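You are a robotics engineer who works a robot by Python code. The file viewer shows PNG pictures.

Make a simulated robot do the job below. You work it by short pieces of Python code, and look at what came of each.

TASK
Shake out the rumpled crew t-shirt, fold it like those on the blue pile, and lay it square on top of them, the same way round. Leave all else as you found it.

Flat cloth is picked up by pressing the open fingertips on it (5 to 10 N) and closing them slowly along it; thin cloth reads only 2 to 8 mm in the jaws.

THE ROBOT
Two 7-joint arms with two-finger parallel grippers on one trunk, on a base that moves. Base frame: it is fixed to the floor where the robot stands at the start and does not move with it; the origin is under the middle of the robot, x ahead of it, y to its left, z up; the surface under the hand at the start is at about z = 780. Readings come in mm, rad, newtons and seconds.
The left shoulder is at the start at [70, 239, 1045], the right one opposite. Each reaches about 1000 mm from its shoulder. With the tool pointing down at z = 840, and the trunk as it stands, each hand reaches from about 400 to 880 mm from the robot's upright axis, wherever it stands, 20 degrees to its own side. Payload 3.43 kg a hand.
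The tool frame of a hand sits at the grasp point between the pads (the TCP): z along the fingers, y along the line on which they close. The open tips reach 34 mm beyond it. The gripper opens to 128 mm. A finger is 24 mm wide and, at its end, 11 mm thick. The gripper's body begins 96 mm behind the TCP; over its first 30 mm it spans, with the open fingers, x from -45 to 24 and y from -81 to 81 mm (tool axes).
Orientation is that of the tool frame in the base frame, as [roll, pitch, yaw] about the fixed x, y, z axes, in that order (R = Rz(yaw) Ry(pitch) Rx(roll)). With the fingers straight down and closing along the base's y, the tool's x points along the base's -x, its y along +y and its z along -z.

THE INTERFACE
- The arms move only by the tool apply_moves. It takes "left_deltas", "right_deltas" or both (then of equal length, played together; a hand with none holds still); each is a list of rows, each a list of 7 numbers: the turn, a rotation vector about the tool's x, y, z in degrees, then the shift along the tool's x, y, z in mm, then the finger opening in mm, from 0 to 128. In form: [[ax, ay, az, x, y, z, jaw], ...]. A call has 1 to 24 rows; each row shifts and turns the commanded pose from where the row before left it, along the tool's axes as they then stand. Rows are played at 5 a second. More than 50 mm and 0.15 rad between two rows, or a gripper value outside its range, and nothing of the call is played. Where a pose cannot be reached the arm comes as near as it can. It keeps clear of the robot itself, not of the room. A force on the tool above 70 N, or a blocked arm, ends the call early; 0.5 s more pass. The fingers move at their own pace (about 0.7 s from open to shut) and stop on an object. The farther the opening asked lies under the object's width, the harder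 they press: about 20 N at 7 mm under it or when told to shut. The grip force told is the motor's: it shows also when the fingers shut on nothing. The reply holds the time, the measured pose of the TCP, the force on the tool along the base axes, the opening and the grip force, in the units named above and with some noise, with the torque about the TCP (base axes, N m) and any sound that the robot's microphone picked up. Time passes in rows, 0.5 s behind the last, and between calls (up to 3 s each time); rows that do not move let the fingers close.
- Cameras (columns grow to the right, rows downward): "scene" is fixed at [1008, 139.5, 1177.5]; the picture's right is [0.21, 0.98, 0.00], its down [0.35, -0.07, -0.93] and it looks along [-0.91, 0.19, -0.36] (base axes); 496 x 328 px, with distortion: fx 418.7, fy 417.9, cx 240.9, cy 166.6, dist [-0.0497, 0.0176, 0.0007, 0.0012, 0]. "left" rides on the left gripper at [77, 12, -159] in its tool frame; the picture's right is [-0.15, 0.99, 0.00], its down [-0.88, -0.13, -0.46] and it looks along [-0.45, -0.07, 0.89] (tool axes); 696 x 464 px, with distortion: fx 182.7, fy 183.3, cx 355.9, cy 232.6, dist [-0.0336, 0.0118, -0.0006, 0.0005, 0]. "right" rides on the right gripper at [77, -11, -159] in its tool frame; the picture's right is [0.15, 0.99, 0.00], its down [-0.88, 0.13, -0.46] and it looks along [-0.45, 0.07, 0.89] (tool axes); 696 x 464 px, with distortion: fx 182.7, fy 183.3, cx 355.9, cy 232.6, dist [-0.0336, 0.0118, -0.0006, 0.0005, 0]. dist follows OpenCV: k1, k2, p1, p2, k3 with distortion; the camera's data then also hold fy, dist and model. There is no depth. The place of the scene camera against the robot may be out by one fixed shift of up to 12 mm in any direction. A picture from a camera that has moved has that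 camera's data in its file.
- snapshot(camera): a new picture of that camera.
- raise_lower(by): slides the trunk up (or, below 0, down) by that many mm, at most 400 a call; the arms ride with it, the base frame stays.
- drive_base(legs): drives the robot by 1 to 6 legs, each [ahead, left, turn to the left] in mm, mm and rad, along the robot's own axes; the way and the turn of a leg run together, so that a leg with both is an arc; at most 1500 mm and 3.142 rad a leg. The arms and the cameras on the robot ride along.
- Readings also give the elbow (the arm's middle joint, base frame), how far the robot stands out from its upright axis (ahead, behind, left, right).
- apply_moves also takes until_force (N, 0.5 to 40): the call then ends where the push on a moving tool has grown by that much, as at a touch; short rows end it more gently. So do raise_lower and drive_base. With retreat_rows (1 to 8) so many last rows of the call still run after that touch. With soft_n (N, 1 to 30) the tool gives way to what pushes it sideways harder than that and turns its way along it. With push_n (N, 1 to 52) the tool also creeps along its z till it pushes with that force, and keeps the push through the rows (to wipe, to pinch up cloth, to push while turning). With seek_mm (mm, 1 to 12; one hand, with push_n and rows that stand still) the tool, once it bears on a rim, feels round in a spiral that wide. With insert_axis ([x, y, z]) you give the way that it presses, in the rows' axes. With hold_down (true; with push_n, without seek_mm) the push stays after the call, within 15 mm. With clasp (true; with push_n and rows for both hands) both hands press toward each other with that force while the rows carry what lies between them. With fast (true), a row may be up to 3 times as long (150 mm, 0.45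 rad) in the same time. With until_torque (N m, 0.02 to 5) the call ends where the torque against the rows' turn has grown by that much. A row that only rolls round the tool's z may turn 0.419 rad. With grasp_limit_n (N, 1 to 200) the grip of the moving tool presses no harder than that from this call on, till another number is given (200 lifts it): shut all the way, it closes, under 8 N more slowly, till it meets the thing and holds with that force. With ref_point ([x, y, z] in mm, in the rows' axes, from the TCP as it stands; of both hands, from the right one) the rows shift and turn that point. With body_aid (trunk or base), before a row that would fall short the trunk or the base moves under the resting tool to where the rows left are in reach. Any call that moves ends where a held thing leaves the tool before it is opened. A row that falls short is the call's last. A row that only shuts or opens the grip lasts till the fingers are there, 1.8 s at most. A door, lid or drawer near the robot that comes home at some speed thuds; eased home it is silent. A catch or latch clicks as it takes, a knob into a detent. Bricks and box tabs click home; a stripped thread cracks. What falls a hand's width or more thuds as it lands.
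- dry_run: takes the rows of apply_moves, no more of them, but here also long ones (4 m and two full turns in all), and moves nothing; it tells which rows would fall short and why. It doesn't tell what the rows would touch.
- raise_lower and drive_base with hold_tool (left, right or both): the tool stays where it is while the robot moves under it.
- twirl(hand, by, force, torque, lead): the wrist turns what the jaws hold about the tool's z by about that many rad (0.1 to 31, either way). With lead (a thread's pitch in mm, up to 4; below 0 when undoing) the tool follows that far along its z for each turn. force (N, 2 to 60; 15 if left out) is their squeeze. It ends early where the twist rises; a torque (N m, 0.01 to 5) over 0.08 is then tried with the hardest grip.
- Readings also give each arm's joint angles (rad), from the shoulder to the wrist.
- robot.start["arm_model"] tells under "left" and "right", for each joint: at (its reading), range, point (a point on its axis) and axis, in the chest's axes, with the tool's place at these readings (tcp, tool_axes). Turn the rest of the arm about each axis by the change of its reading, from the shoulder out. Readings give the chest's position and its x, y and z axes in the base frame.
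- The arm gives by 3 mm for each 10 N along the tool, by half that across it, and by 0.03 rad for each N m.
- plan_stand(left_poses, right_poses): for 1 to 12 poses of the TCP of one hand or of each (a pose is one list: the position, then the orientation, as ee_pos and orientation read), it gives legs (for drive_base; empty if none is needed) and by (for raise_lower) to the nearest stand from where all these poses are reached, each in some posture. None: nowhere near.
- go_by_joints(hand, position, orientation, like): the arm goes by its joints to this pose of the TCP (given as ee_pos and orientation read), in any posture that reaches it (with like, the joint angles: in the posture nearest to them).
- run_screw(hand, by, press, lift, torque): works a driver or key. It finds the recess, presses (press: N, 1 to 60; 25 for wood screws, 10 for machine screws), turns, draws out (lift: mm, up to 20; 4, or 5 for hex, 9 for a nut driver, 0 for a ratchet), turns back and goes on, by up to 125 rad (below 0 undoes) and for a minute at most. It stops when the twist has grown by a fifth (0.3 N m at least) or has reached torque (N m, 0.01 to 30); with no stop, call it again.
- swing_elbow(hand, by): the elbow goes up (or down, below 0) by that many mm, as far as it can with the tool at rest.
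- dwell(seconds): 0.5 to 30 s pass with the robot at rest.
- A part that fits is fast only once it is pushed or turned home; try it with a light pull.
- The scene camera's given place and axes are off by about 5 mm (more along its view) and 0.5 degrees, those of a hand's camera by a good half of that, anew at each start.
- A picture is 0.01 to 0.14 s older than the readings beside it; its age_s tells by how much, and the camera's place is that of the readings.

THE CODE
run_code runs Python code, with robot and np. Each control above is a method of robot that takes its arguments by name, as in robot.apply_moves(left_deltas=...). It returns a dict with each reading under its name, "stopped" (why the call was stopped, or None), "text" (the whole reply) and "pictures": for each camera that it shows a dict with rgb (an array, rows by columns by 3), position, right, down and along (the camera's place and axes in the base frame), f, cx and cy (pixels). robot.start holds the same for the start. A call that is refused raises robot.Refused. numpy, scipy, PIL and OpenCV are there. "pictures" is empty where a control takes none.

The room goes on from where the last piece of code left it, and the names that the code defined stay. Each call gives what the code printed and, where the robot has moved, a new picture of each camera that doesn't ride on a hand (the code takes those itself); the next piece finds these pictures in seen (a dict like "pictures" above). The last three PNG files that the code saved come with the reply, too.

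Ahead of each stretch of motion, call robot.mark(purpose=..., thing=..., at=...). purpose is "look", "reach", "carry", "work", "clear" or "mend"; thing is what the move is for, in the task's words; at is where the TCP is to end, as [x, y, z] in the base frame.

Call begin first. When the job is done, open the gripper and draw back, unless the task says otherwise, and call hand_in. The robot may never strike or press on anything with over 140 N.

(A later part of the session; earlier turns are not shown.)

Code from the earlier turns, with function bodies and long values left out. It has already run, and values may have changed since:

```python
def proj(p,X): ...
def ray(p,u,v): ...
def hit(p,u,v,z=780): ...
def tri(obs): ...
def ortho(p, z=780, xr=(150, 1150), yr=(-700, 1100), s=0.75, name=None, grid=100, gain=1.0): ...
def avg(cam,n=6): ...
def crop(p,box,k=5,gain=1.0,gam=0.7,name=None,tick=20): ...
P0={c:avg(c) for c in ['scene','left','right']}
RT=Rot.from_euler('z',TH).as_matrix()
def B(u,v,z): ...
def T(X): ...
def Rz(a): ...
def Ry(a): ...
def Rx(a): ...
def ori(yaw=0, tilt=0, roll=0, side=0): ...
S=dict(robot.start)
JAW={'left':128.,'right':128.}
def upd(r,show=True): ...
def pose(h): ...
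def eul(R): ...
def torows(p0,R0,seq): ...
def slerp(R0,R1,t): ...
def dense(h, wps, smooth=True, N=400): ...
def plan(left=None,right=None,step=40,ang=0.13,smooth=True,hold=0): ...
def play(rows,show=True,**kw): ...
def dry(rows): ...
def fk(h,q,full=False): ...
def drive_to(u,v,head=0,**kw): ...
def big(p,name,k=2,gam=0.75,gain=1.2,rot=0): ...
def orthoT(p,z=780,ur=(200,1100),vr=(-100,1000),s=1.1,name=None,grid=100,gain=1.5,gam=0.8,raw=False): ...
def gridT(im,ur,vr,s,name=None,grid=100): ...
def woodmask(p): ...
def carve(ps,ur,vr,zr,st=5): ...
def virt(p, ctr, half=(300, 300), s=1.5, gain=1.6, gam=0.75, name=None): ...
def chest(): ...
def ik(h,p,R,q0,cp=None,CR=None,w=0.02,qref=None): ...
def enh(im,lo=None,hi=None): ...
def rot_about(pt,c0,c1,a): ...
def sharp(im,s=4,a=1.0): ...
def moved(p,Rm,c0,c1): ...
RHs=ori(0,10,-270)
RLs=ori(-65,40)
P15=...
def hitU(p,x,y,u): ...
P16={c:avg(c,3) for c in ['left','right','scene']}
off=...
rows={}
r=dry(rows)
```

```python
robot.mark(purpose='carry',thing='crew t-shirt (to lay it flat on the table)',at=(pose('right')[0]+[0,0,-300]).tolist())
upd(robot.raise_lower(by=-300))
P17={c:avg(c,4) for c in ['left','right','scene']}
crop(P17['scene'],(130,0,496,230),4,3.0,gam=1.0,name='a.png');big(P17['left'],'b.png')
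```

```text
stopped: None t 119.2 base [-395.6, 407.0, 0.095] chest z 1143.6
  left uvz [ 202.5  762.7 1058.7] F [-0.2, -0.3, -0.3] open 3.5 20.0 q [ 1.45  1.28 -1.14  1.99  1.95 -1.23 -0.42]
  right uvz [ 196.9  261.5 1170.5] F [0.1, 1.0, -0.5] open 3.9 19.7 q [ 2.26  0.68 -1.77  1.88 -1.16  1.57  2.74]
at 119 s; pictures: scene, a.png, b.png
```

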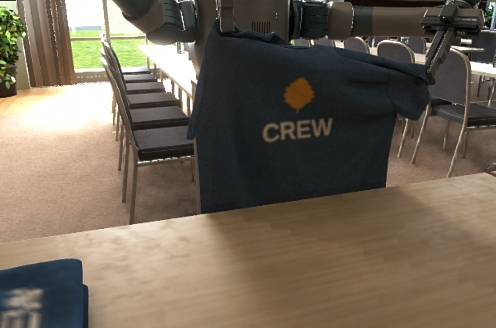

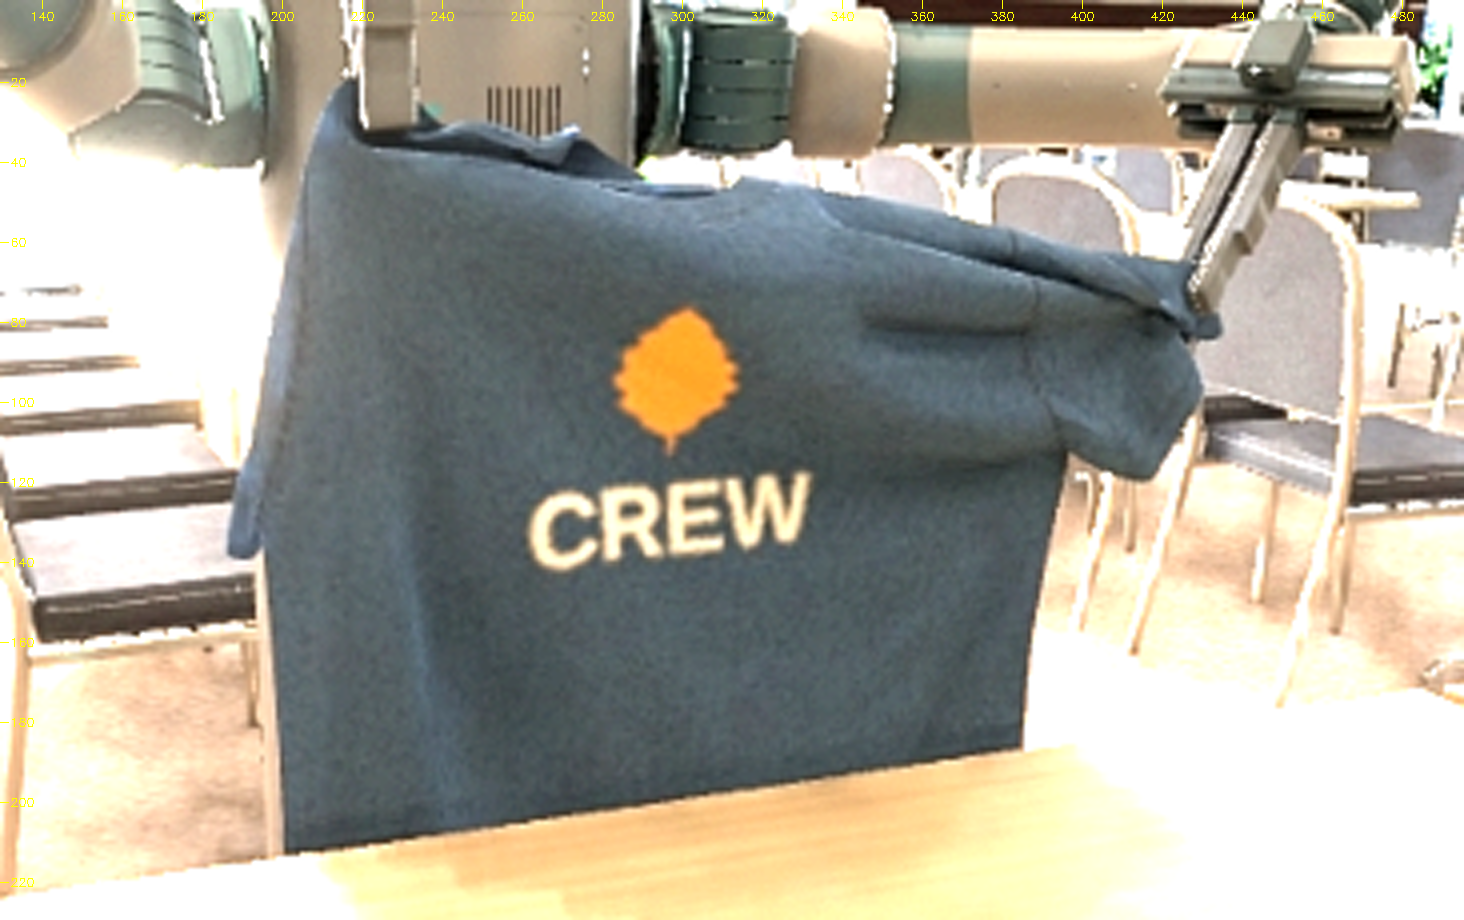

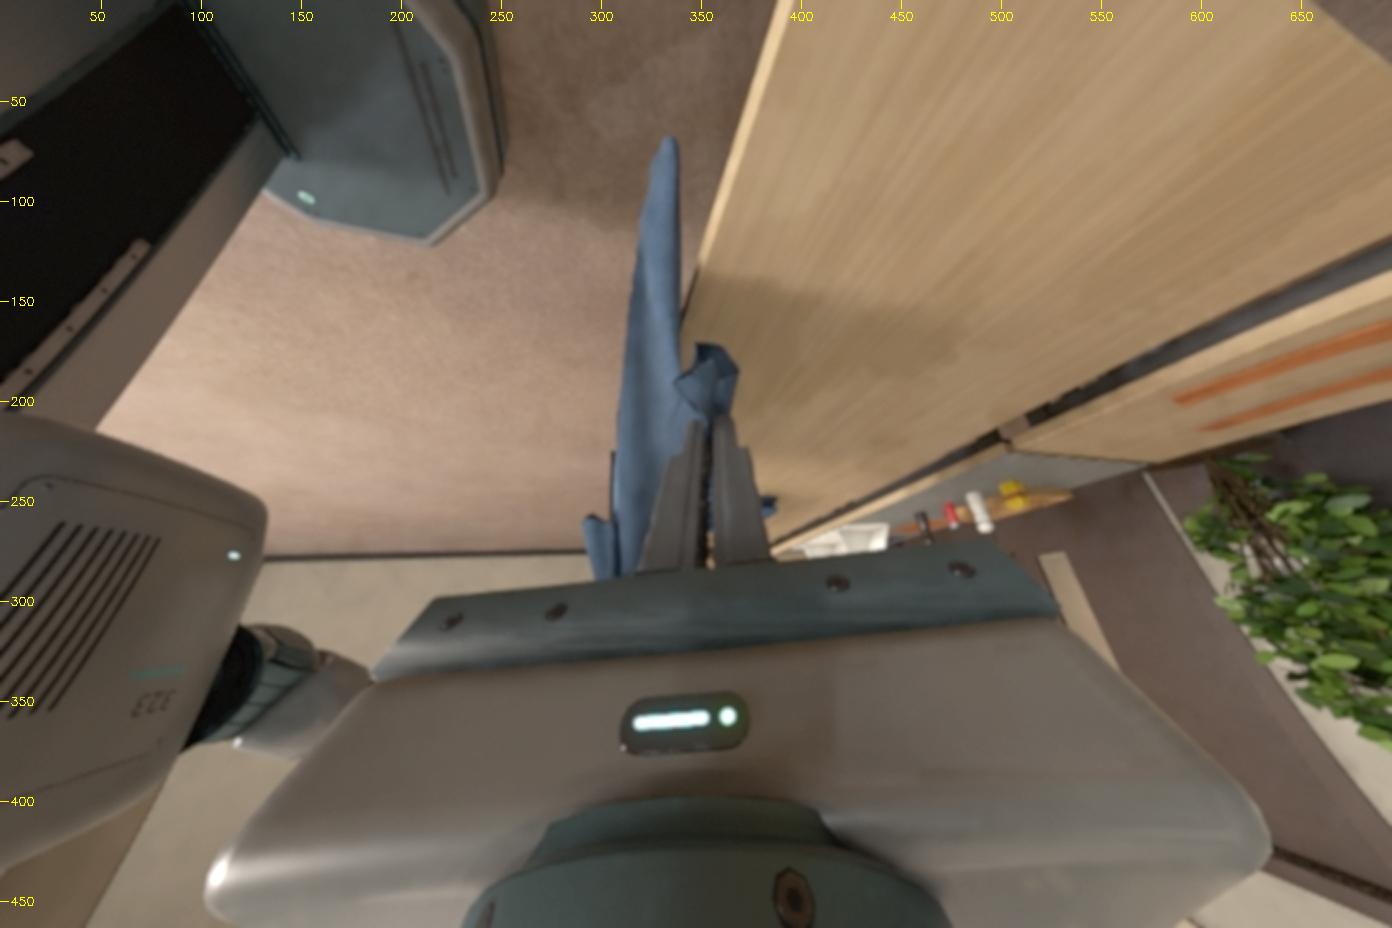

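```python
for xy in [(262,131),(332,119),(301,77),(297,112),(197,140),(201,212),(395,114),(385,186),(382,56)]:
    print(xy,hitU(P17['scene'],*xy,205).round())
def gpt(h,d=22): 
    p,R=pose(h); return T(p+R[:,2]*d)
def tcp(g,R,d=22): return B(*g)-R[:,2]*d
gl,gr=gpt('left'),gpt('right'); print(gl,gr)
RLa=ori(-55,30,-15); RRa=ori(0,25,-270)
dl=gr[2]-gl[2]
def both(Ll,ph,a,vl,vr):
    c,s=np.cos(np.radians(ph)),np.sin(np.radians(ph))
    Rl=slerp(RLs,RLa,a);Rr=slerp(RHs,RRa,a)
    return (tcp((254+Ll*c,vl,782+Ll*s),Rl),Rl,0),(tcp((254+(Ll+dl)*c,vr,782+(Ll+dl)*s),Rr),Rr,0)
w=[both(240,80,.35,gl[1]+1,gr[1]-1),both(212,60,.7,gl[1]+2,gr[1]-2),both(190,40,1,gl[1]+2,gr[1]-2)]
rows=plan(left=[a for a,b in w],right=[b for a,b in w],step=30)
r=dry(rows)
if 'every row is in reach' in r['text']:
    robot.mark(purpose='carry',thing='crew t-shirt (draw it over the table edge, face down)',at=(w[-1][1][0]+RT@[365,0,0]).tolist())
    r=play(rows)
    if not r['stopped']:
        bu=T(S['robot x, y, heading'][:2]+[0]); drive_to(15,bu[1])
        P18={c:avg(c,4) for c in ['left','right','scene']}
        orthoT(P18['left'],name='a.png'); orthoT(P18['right'],name='b.png'); big(P18['scene'],'c.png',gain=1.8)
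```

```text
(262, 131) [205. 346. 926.]
(332, 119) [205. 514. 939.]
(301, 77) [ 205.  432. 1037.]
(297, 112) [205. 426. 962.]
(197, 140) [205. 203. 919.]
(201, 212) [205. 206. 753.]
(395, 114) [205. 683. 939.]
(385, 186) [205. 682. 751.]
(382, 56) [ 205.  628. 1075.]
[ 208.42381206  749.8491112  1041.80283999] [ 200.83586425  261.54562047 1148.8460631 ]
dry(13 rows): every row is in reach
stopped: None t 123.5 base [-395.6, 407.0, 0.095] chest z 1145.9
  left uvz [392.7 762.3 921.3] F [-0.2, -0.2, -0.1] open 3.5 19.9 q [ 1.36  0.88 -1.26  1.42  1.65 -1.22 -0.74]
  right uvz [472.6 258.8 992. ] F [-0.5, 0.6, -0.3] open 3.8 20.3 q [ 1.83  0.45 -1.88  1.28 -1.62  1.15  2.43]
stopped: None t 126.5 base [-32.8, 448.1, 0.1] chest z 1145.1
  left uvz [753.1 769.  923.4] F [0.1, -1.3, 0.3] open 3.5 20.2 q [ 1.36  0.88 -1.26  1.42  1.65 -1.22 -0.74]
  right uvz [836.9 267.2 993.3] F [-0.7, 0.8, -0.4] open 3.8 19.7 q [ 1.83  0.45 -1.88  1.28 -1.62  1.15  2.43]
at 127 s; pictures: scene, a.png, b.png, c.png
```

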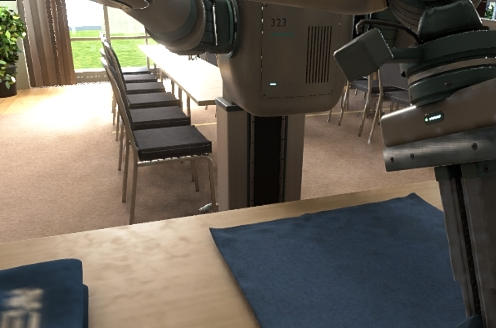

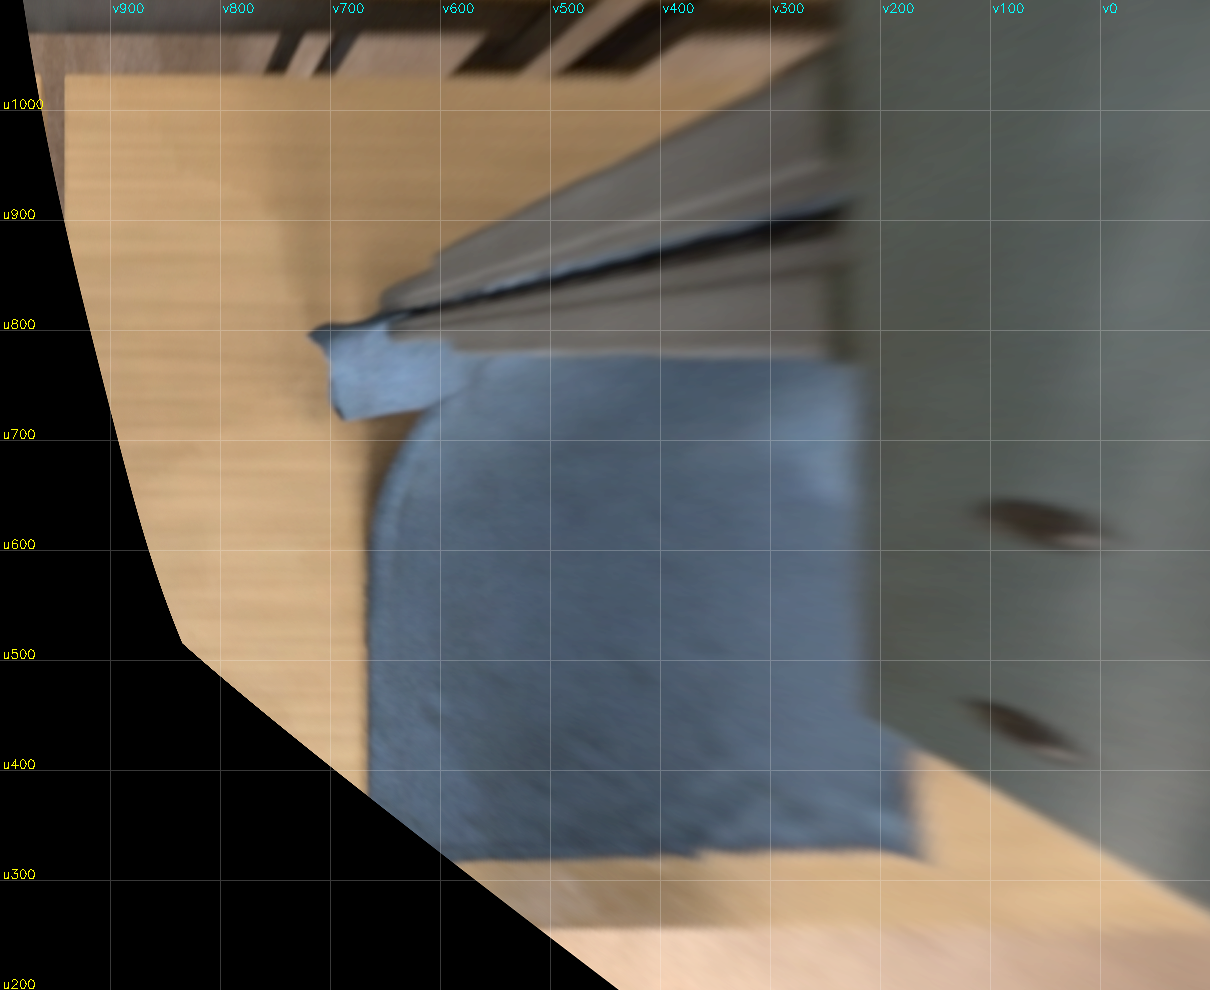

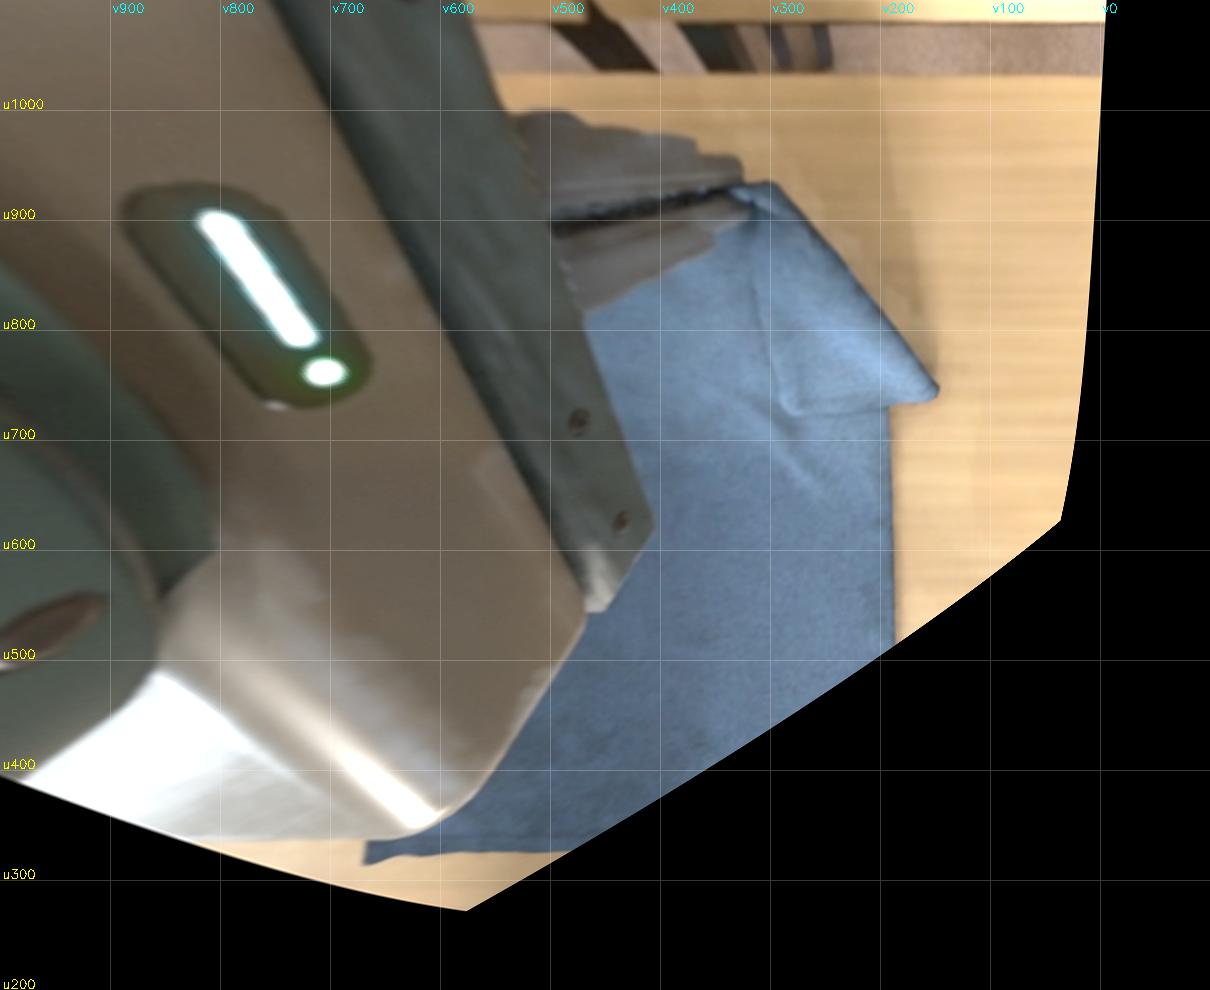

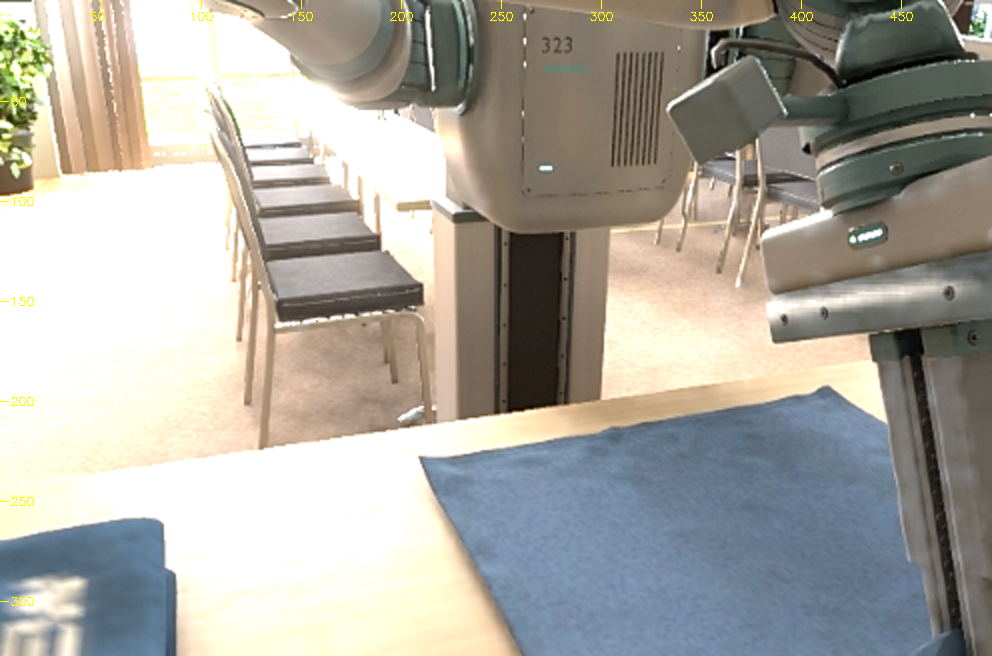

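```python
gl,gr=gpt('left'),gpt('right'); print(gl,gr)
RRb=ori(0,35,-270); RLb=ori(-45,30,-25)
WL=[(tcp((820,750,860),slerp(RLa,RLb,.5)),slerp(RLa,RLb,.5),0),(tcp((858,744,815),RLb),RLb,0),(tcp((868,743,802),RLb),RLb,0)]
WR=[(tcp((918,259,900),slerp(RRa,RRb,.6)),slerp(RRa,RRb,.6),0),(tcp((963,252,822),RRb),RRb,0),(tcp((974,251,803),RRb),RRb,0)]
rows=plan(left=WL,right=WR,step=22)
r=dry(rows)
if 'every row is in reach' in r['text']:
    robot.mark(purpose='carry',thing='crew t-shirt (lay it flat, face down)',at=WR[-1][0].tolist())
    r=play(rows)
    P19={c:avg(c,3) for c in ['left','right']}
    big(P19['left'],'a.png');big(P19['right'],'b.png')
```

```text
[759.43869368 759.94765992 904.37876525] [846.19816518 267.33752089 973.37297263]
dry(11 rows): every row is in reach
stopped: None t 130.4 base [-32.7, 448.2, 0.1] chest z 1145.5
  left uvz [861.9 751.4 820.3] F [0.2, -1.2, 0.5] open 3.5 20.1 q [ 1.28  0.58 -1.25  0.91  1.56 -1.09 -1.01]
  right uvz [964.5 250.  820.3] F [-1.4, 0.9, 0.3] open 3.8 19.6 q [ 1.46  0.19 -1.83  0.57 -1.69  0.78  2.1 ]
at 131 s; pictures: scene, a.png, b.png
```

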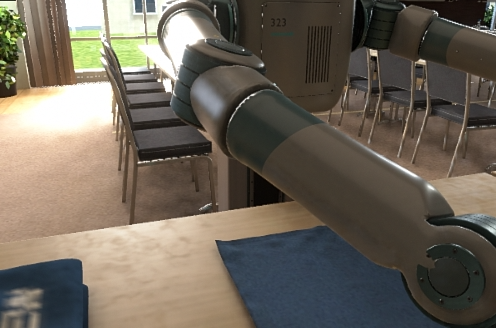

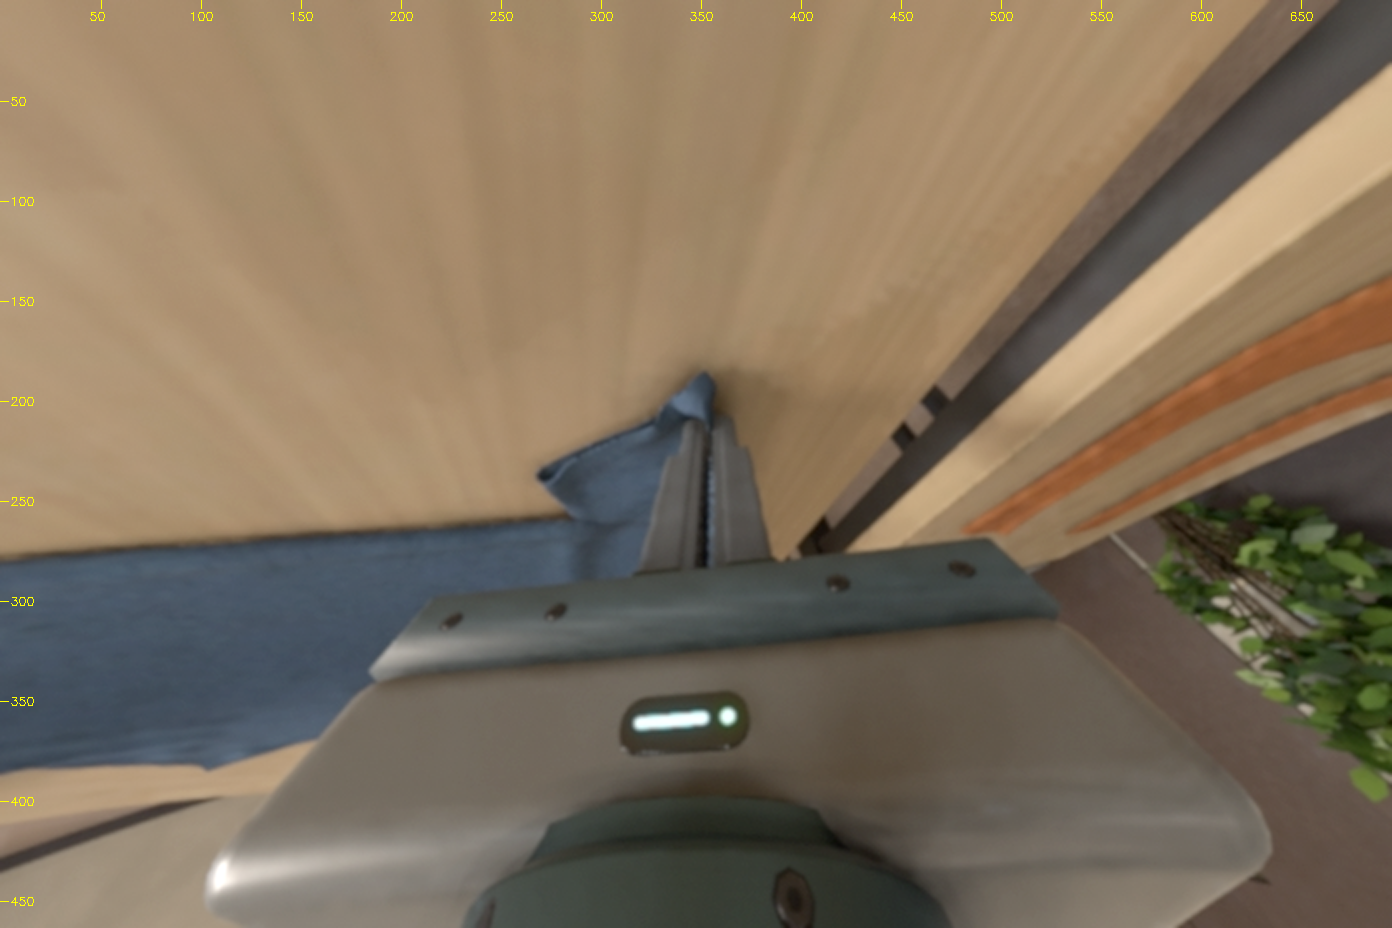

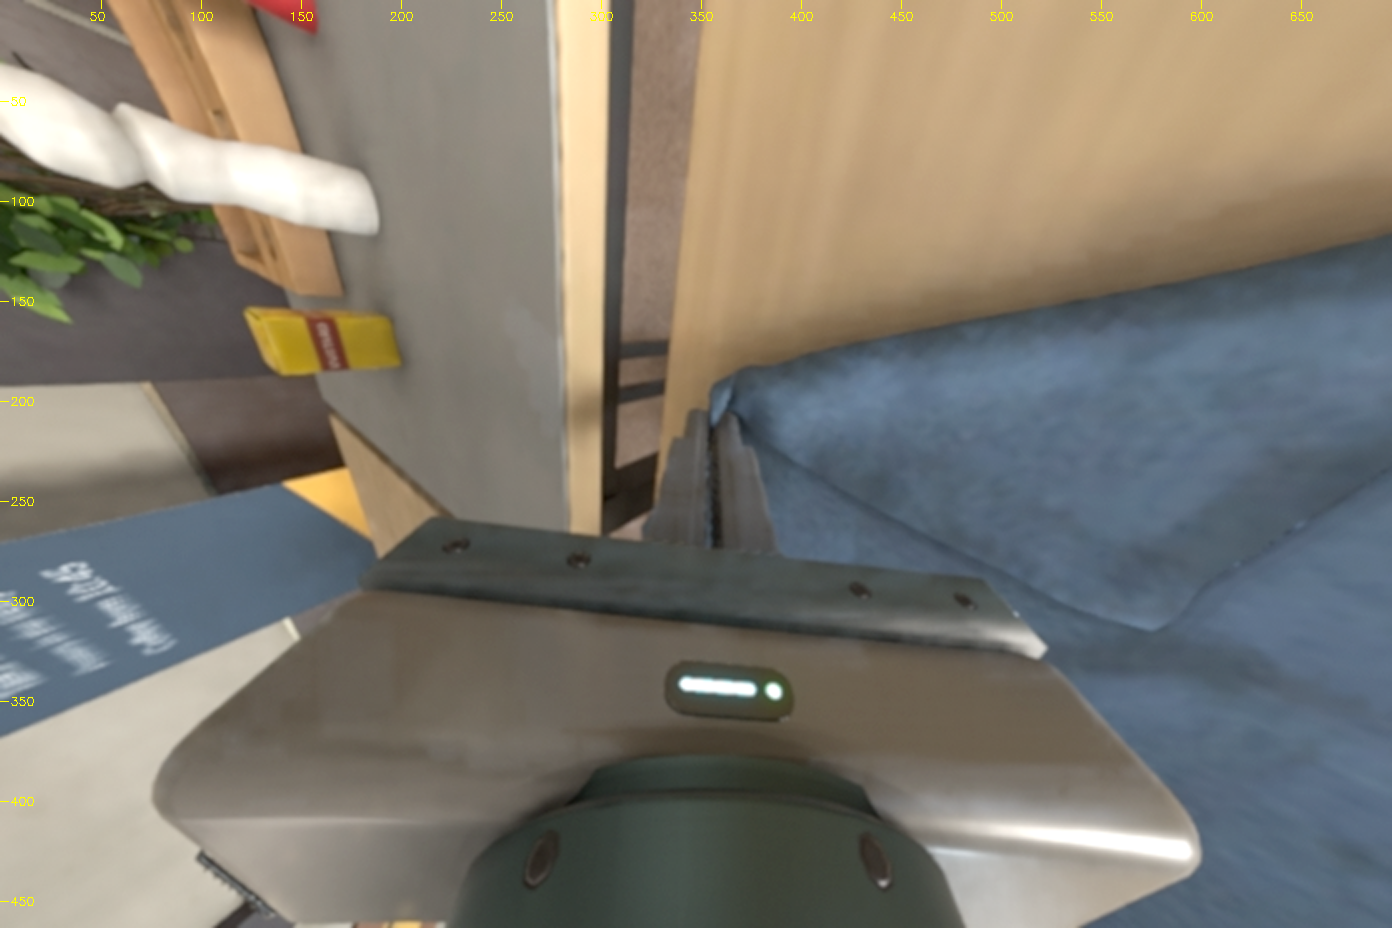

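```python
p,R=pose('right')
RV=ori(0,0,-180)
rows=plan(right=[(p-R[:,2]*3,R,36),(B(950,250,880),ori(0,33,-265),44),(B(850,330,1040),ori(0,15,-215),44),(B(715,420,1130),RV,44)])
rows['right']=[[0,0,0,0,0,0,30],[0,0,0,0,0,0,36]]+rows['right']
r=dry(rows)
if 'every row is in reach' in r['text']:
    robot.mark(purpose='reach',thing='left hem corner of the t-shirt',at=B(380,640,815).tolist())
    r=play(rows)
    P20={c:avg(c,5) for c in ['left','right','scene']}
    orthoT(P20['right'],z=783,name='a.png',ur=(250,1080),vr=(0,900),s=1.3,grid=50);orthoT(P20['scene'],z=783,name='b.png',ur=(250,700),vr=(0,900),s=1.3,grid=50,gain=2)
```

```text
dry(18 rows): every row is in reach
stopped: None t 136.0 base [-32.7, 448.2, 0.1] chest z 1145.1
  left uvz [862.2 751.9 819.8] F [-0.6, -0.1, 2.2] open 3.5 19.8 q [ 1.28  0.58 -1.25  0.92  1.56 -1.09 -1.01]
  right uvz [ 712.7  420.2 1129.9] F [0.0, -0.1, 0.8] open 44.2 0.2 q [ 1.96  0.16 -1.66  1.07 -1.23  1.72  0.93]
at 136 s; pictures: scene, a.png, b.png
```

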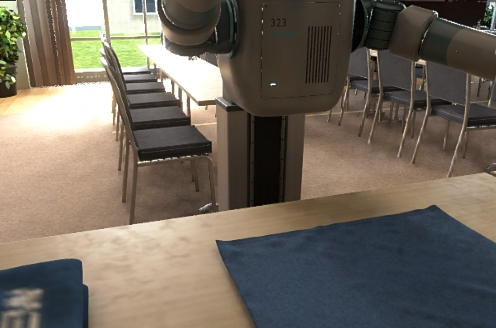

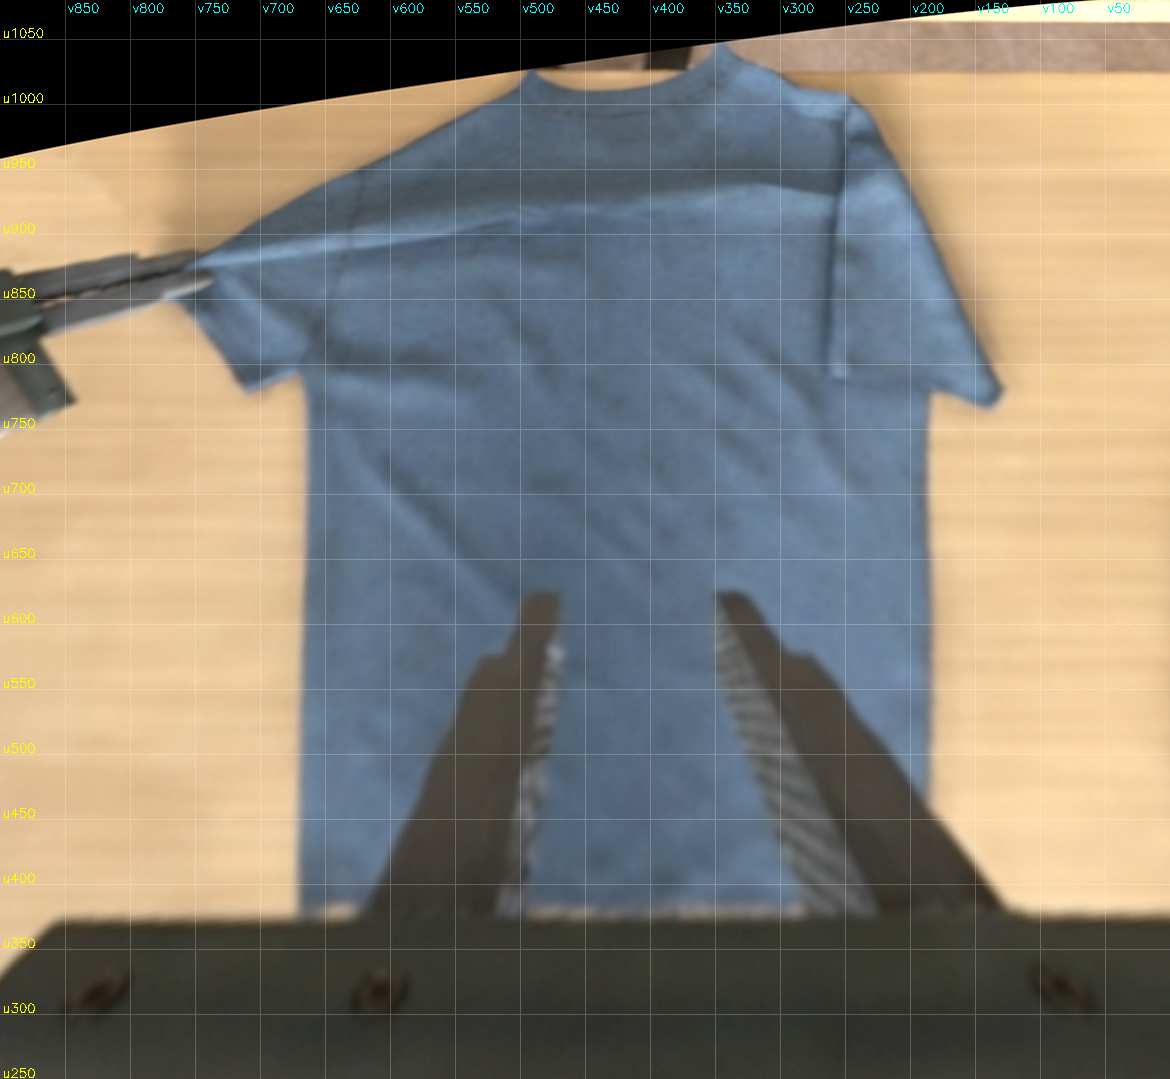

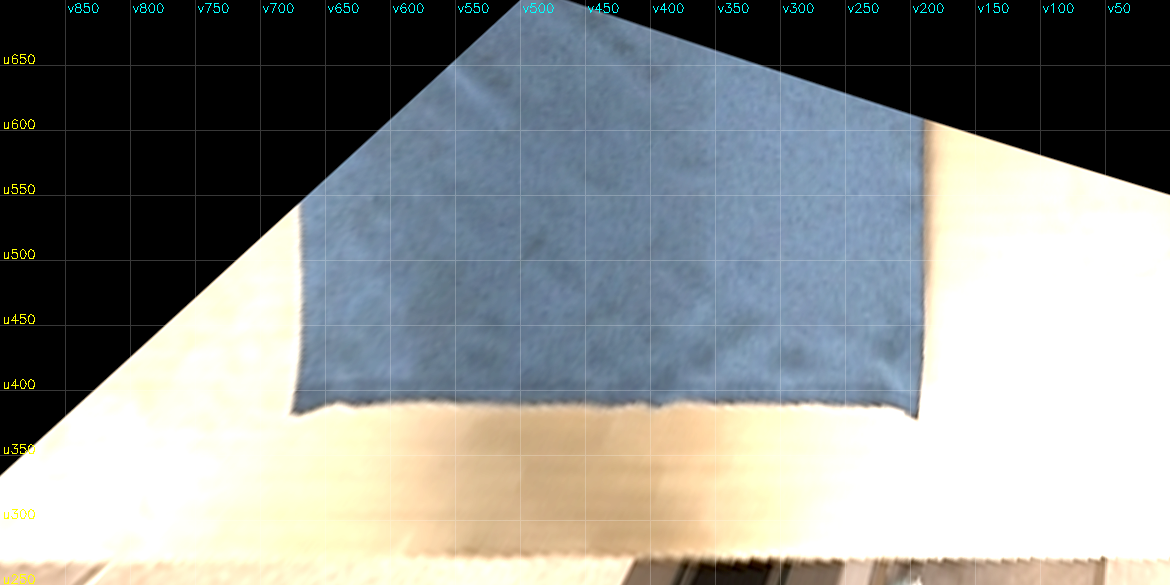

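```python
gl=gpt('left'); print(gl)
RHm=ori(0,0,-180)
def fold_wps(g0,vend,zend,Rs,Re,hgt,du=0,n=6,d=22):
    out=[]
    for i in range(1,n+1):
        a=i/n; c=(1-np.cos(np.pi*a))/2; R=slerp(Rs,Re,a)
        g=np.array([g0[0]+du*a,g0[1]+(vend-g0[1])*c,g0[2]+(zend-g0[2])*a+hgt*np.sin(np.pi*a)])
        out.append((tcp(g,R,d),R,0))
    return out
print(T(RLb[:,2]),T(RLb[:,0]))
for RLe in (ori(0,30,-85,15),ori(0,35,-85,0),ori(0,40,-85,20)):
    WL=fold_wps(gl,385,808,RLb,RLe,135,8)
    WR=fold_wps((400,629,782),503,797,RHm,ori(0,0,-180,15),50,d=34)
    dry(plan(left=[(None,),(None,)]+WL,right=[(B(430,620,930),RHm),(B(400,647,816),RHm)]+WR))
```

```text
[869.98711723 744.09890323 800.73612202]
[ 0.35355339 -0.35355339 -0.8660254 ] [-0.25616167  0.85383415 -0.45315389]
dry(28 rows): left hand would fall short: row 24 (row 24: the arm would meet the other arm; short by 5.0 mm and 0.0 rad; another posture of the arm reaches the last pose; with body_aid the robot looks for a place from which the rows are in reach)
dry(28 rows): every row is in reach
dry(28 rows): every row is in reach
at 136 s; pictures: scene
```

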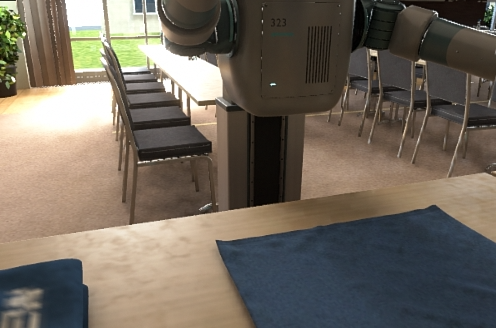

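```python
rows=plan(right=[(B(470,600,950),RHm,40),(B(402,645,850),RHm,40)])
r=dry(rows)
if 'every row is in reach' in r['text']:
    robot.mark(purpose='reach',thing='left hem corner of the t-shirt',at=B(400,647,816).tolist())
    play(rows)
    P21={c:avg(c,3) for c in ['right']}
    orthoT(P21['right'],z=782,name='a.png',ur=(280,540),vr=(500,780),s=3.5,grid=20)
```

```text
dry(13 rows): every row is in reach
stopped: None t 139.2 base [-32.7, 448.2, 0.1] chest z 1144.6
  left uvz [862.1 751.9 819.8] F [-0.7, 0.5, 1.9] open 3.5 20.0 q [ 1.28  0.58 -1.25  0.91  1.56 -1.09 -1.01]
  right uvz [399.3 645.3 848.1] F [0.4, 0.1, 0.1] open 40.4 0.0 q [ 1.72 -0.23 -1.86  1.77 -1.48  1.23  1.97]
at 139 s; pictures: scene, a.png
```

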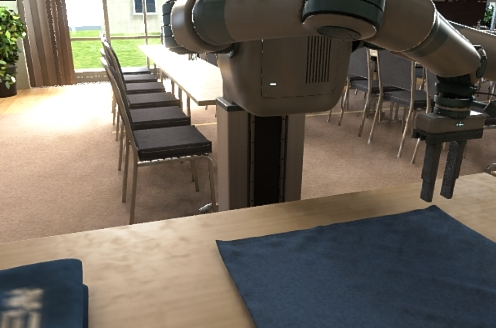

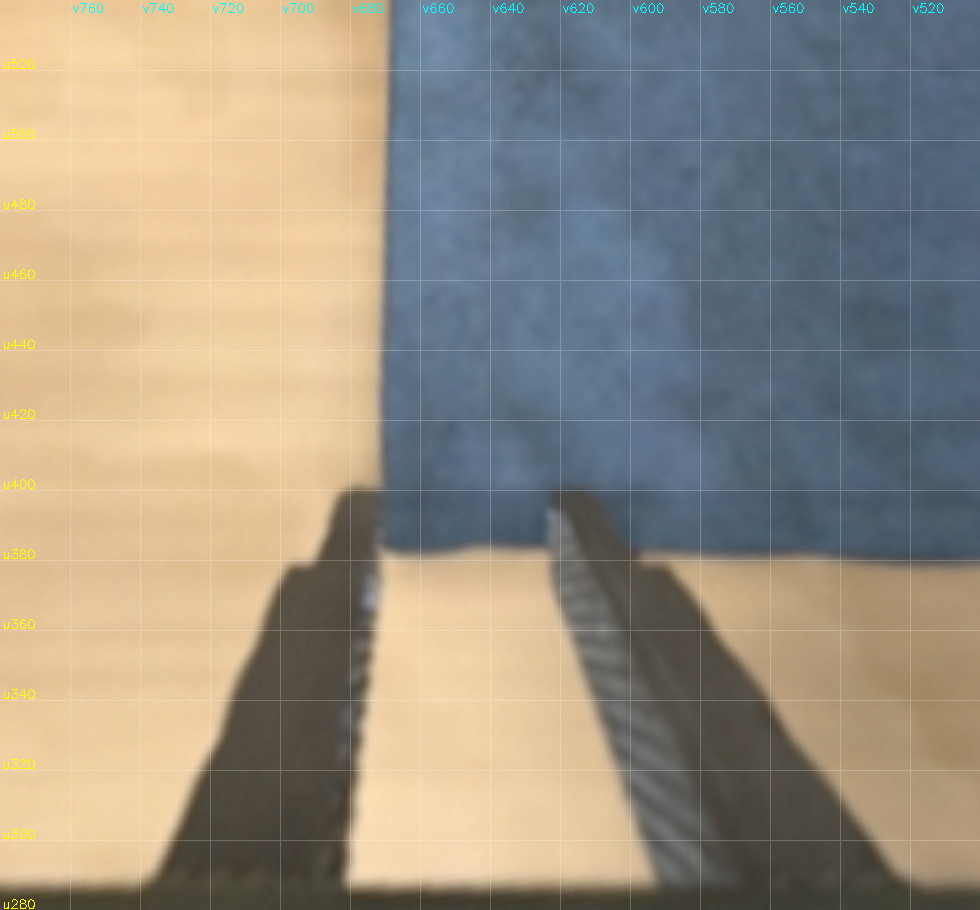

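```python
r=play(plan(right=[(B(407,644,826),RHm,40),(B(407,644,806),RHm,40)],step=5,smooth=False),until_force=4)
def pinch(h,j0,shift,n=6,push=6):
    # close slowly from j0; shift = total sideways travel of the TCP (table frame)
    p,R=pose(h); s=R.T@(RT@np.array(shift,float))/n
    js=np.linspace(j0,0,n+1)[1:]
    rows=[[0,0,0,float(s[0]),float(s[1]),float(s[2]),float(j)] for j in js]
    rows=[[0,0,0,0,0,0,float(j0)]]+rows+[[0,0,0,0,0,0,0]]*2
    return play({h:rows},push_n=push,grasp_limit_n=30)
if r['stopped']:
    r=pinch('right',40,(0,-16,0))
    P22={c:avg(c,3) for c in ['right','scene']}
    orthoT(P22['right'],z=782,name='a.png',ur=(300,560),vr=(500,780),s=3.5,grid=20)
    crop(P22['scene'],(370,160,496,260),8,2.5,name='b.png')
```

```text
stopped: stopped in row 9 (right hand): the force on the tool changed by as much as was asked; the commanded pose now lies on the row's line, as far along as the tool got t 141.6 base [-32.7, 448.2, 0.1] chest z 1144.5
  left uvz [862.2 751.4 820.3] F [0.6, -1.1, 1.0] open 3.5 20.3 q [ 1.28  0.58 -1.25  0.91  1.56 -1.09 -1.01]
  right uvz [408.5 646.2 817.7] F [-0.5, 0.4, 2.3] open 39.9 0.0 q [ 1.67 -0.24 -1.91  1.74 -1.54  1.2   1.96]
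stopped: None t 143.8 base [-32.7, 448.2, 0.1] chest z 1144.6
  left uvz [862.1 751.6 820.4] F [0.0, -0.9, 1.1] open 3.5 19.9 q [ 1.28  0.58 -1.25  0.91  1.56 -1.09 -1.01]
  right uvz [409.1 631.4 816.6] F [-0.9, 0.9, 5.5] open 4.3 20.2 q [ 1.68 -0.2  -1.92  1.79 -1.56  1.18  1.98]
at 144 s; pictures: scene, a.png, b.png
```

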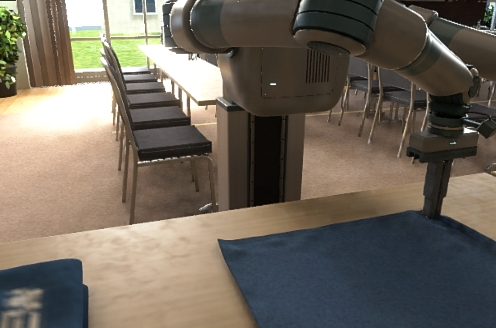

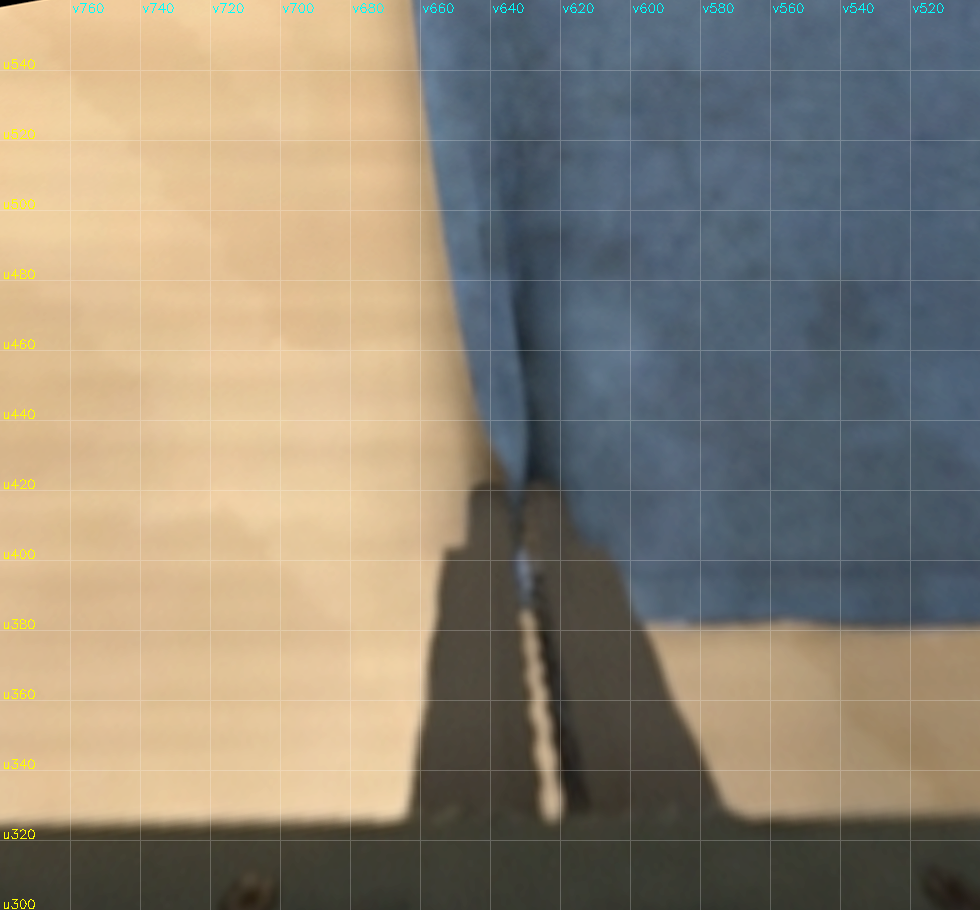

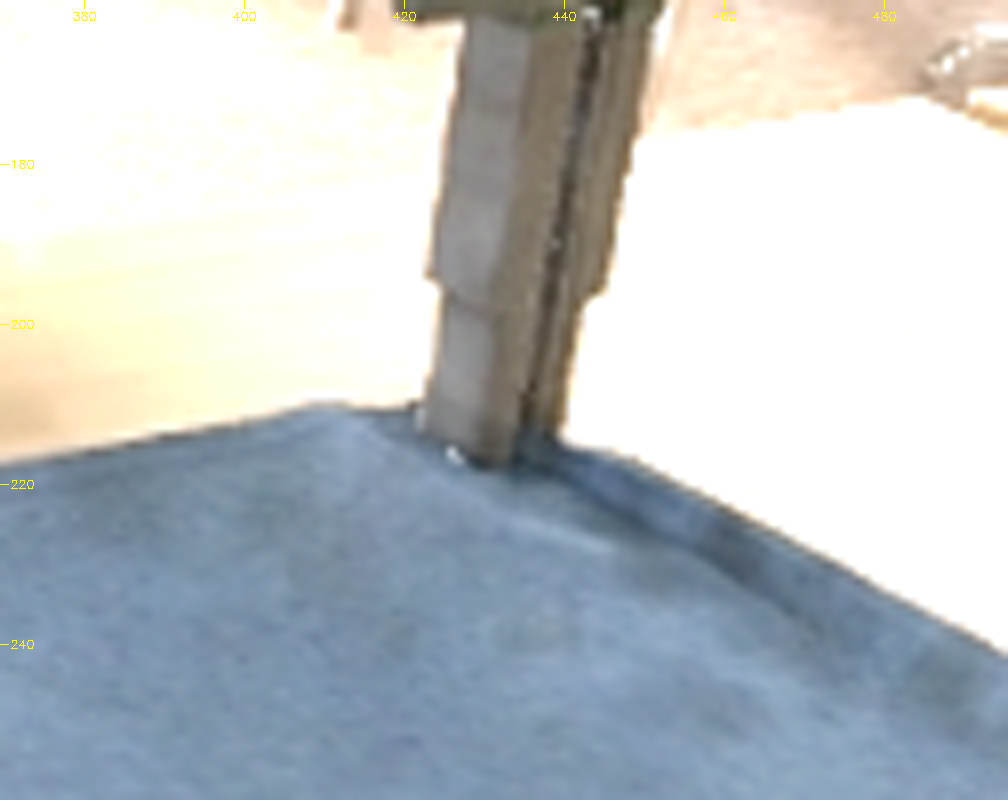

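```python
gl=gpt('left'); gr=gpt('right',34); print(gl,gr)
for RLe in (ori(0,40,-85,20),ori(0,38,-85,10),ori(0,35,-85,0)):
    WL=fold_wps(gl,390,808,RLb,RLe,135,6)
    WR=fold_wps(gr,507,797,RHm,ori(0,0,-180,15),48,du=-2,d=34)
    rows=plan(left=WL,right=WR,step=28)
    r=dry(rows)
    if 'every row is in reach' in r['text']:
        robot.mark(purpose='work',thing='crew t-shirt (fold the left side in)',at=WL[-1][0].tolist())
        play(rows)
        P23={c:avg(c,3) for c in ['right','scene','left']}
        orthoT(P23['right'],z=785,name='a.png',ur=(300,700),vr=(300,750),s=2.4,grid=50)
        orthoT(P23['left'],z=785,name='b.png',ur=(500,1080),vr=(250,750),s=1.8,grid=50)
        crop(P23['scene'],(200,160,496,328),4,2.5,name='c.png')
        break
```

```text
[869.85781575 743.81031853 801.33612202] [409.16567464 631.67914678 782.60127216]
dry(20 rows): every row is in reach
stopped: None t 149.4 base [-32.7, 448.2, 0.1] chest z 1144.8
  left uvz [861.6 382.4 822.2] F [-0.5, -0.3, 3.7] open 3.5 20.5 q [ 1.4  -0.21 -1.74  0.73  0.76 -1.25 -0.44]
  right uvz [408.8 497.1 829.1] F [0.0, 0.3, -0.1] open 3.9 20.2 q [ 1.66  0.24 -1.94  2.23 -1.85  1.02  2.06]
at 149 s; pictures: scene, a.png, b.png, c.png
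```

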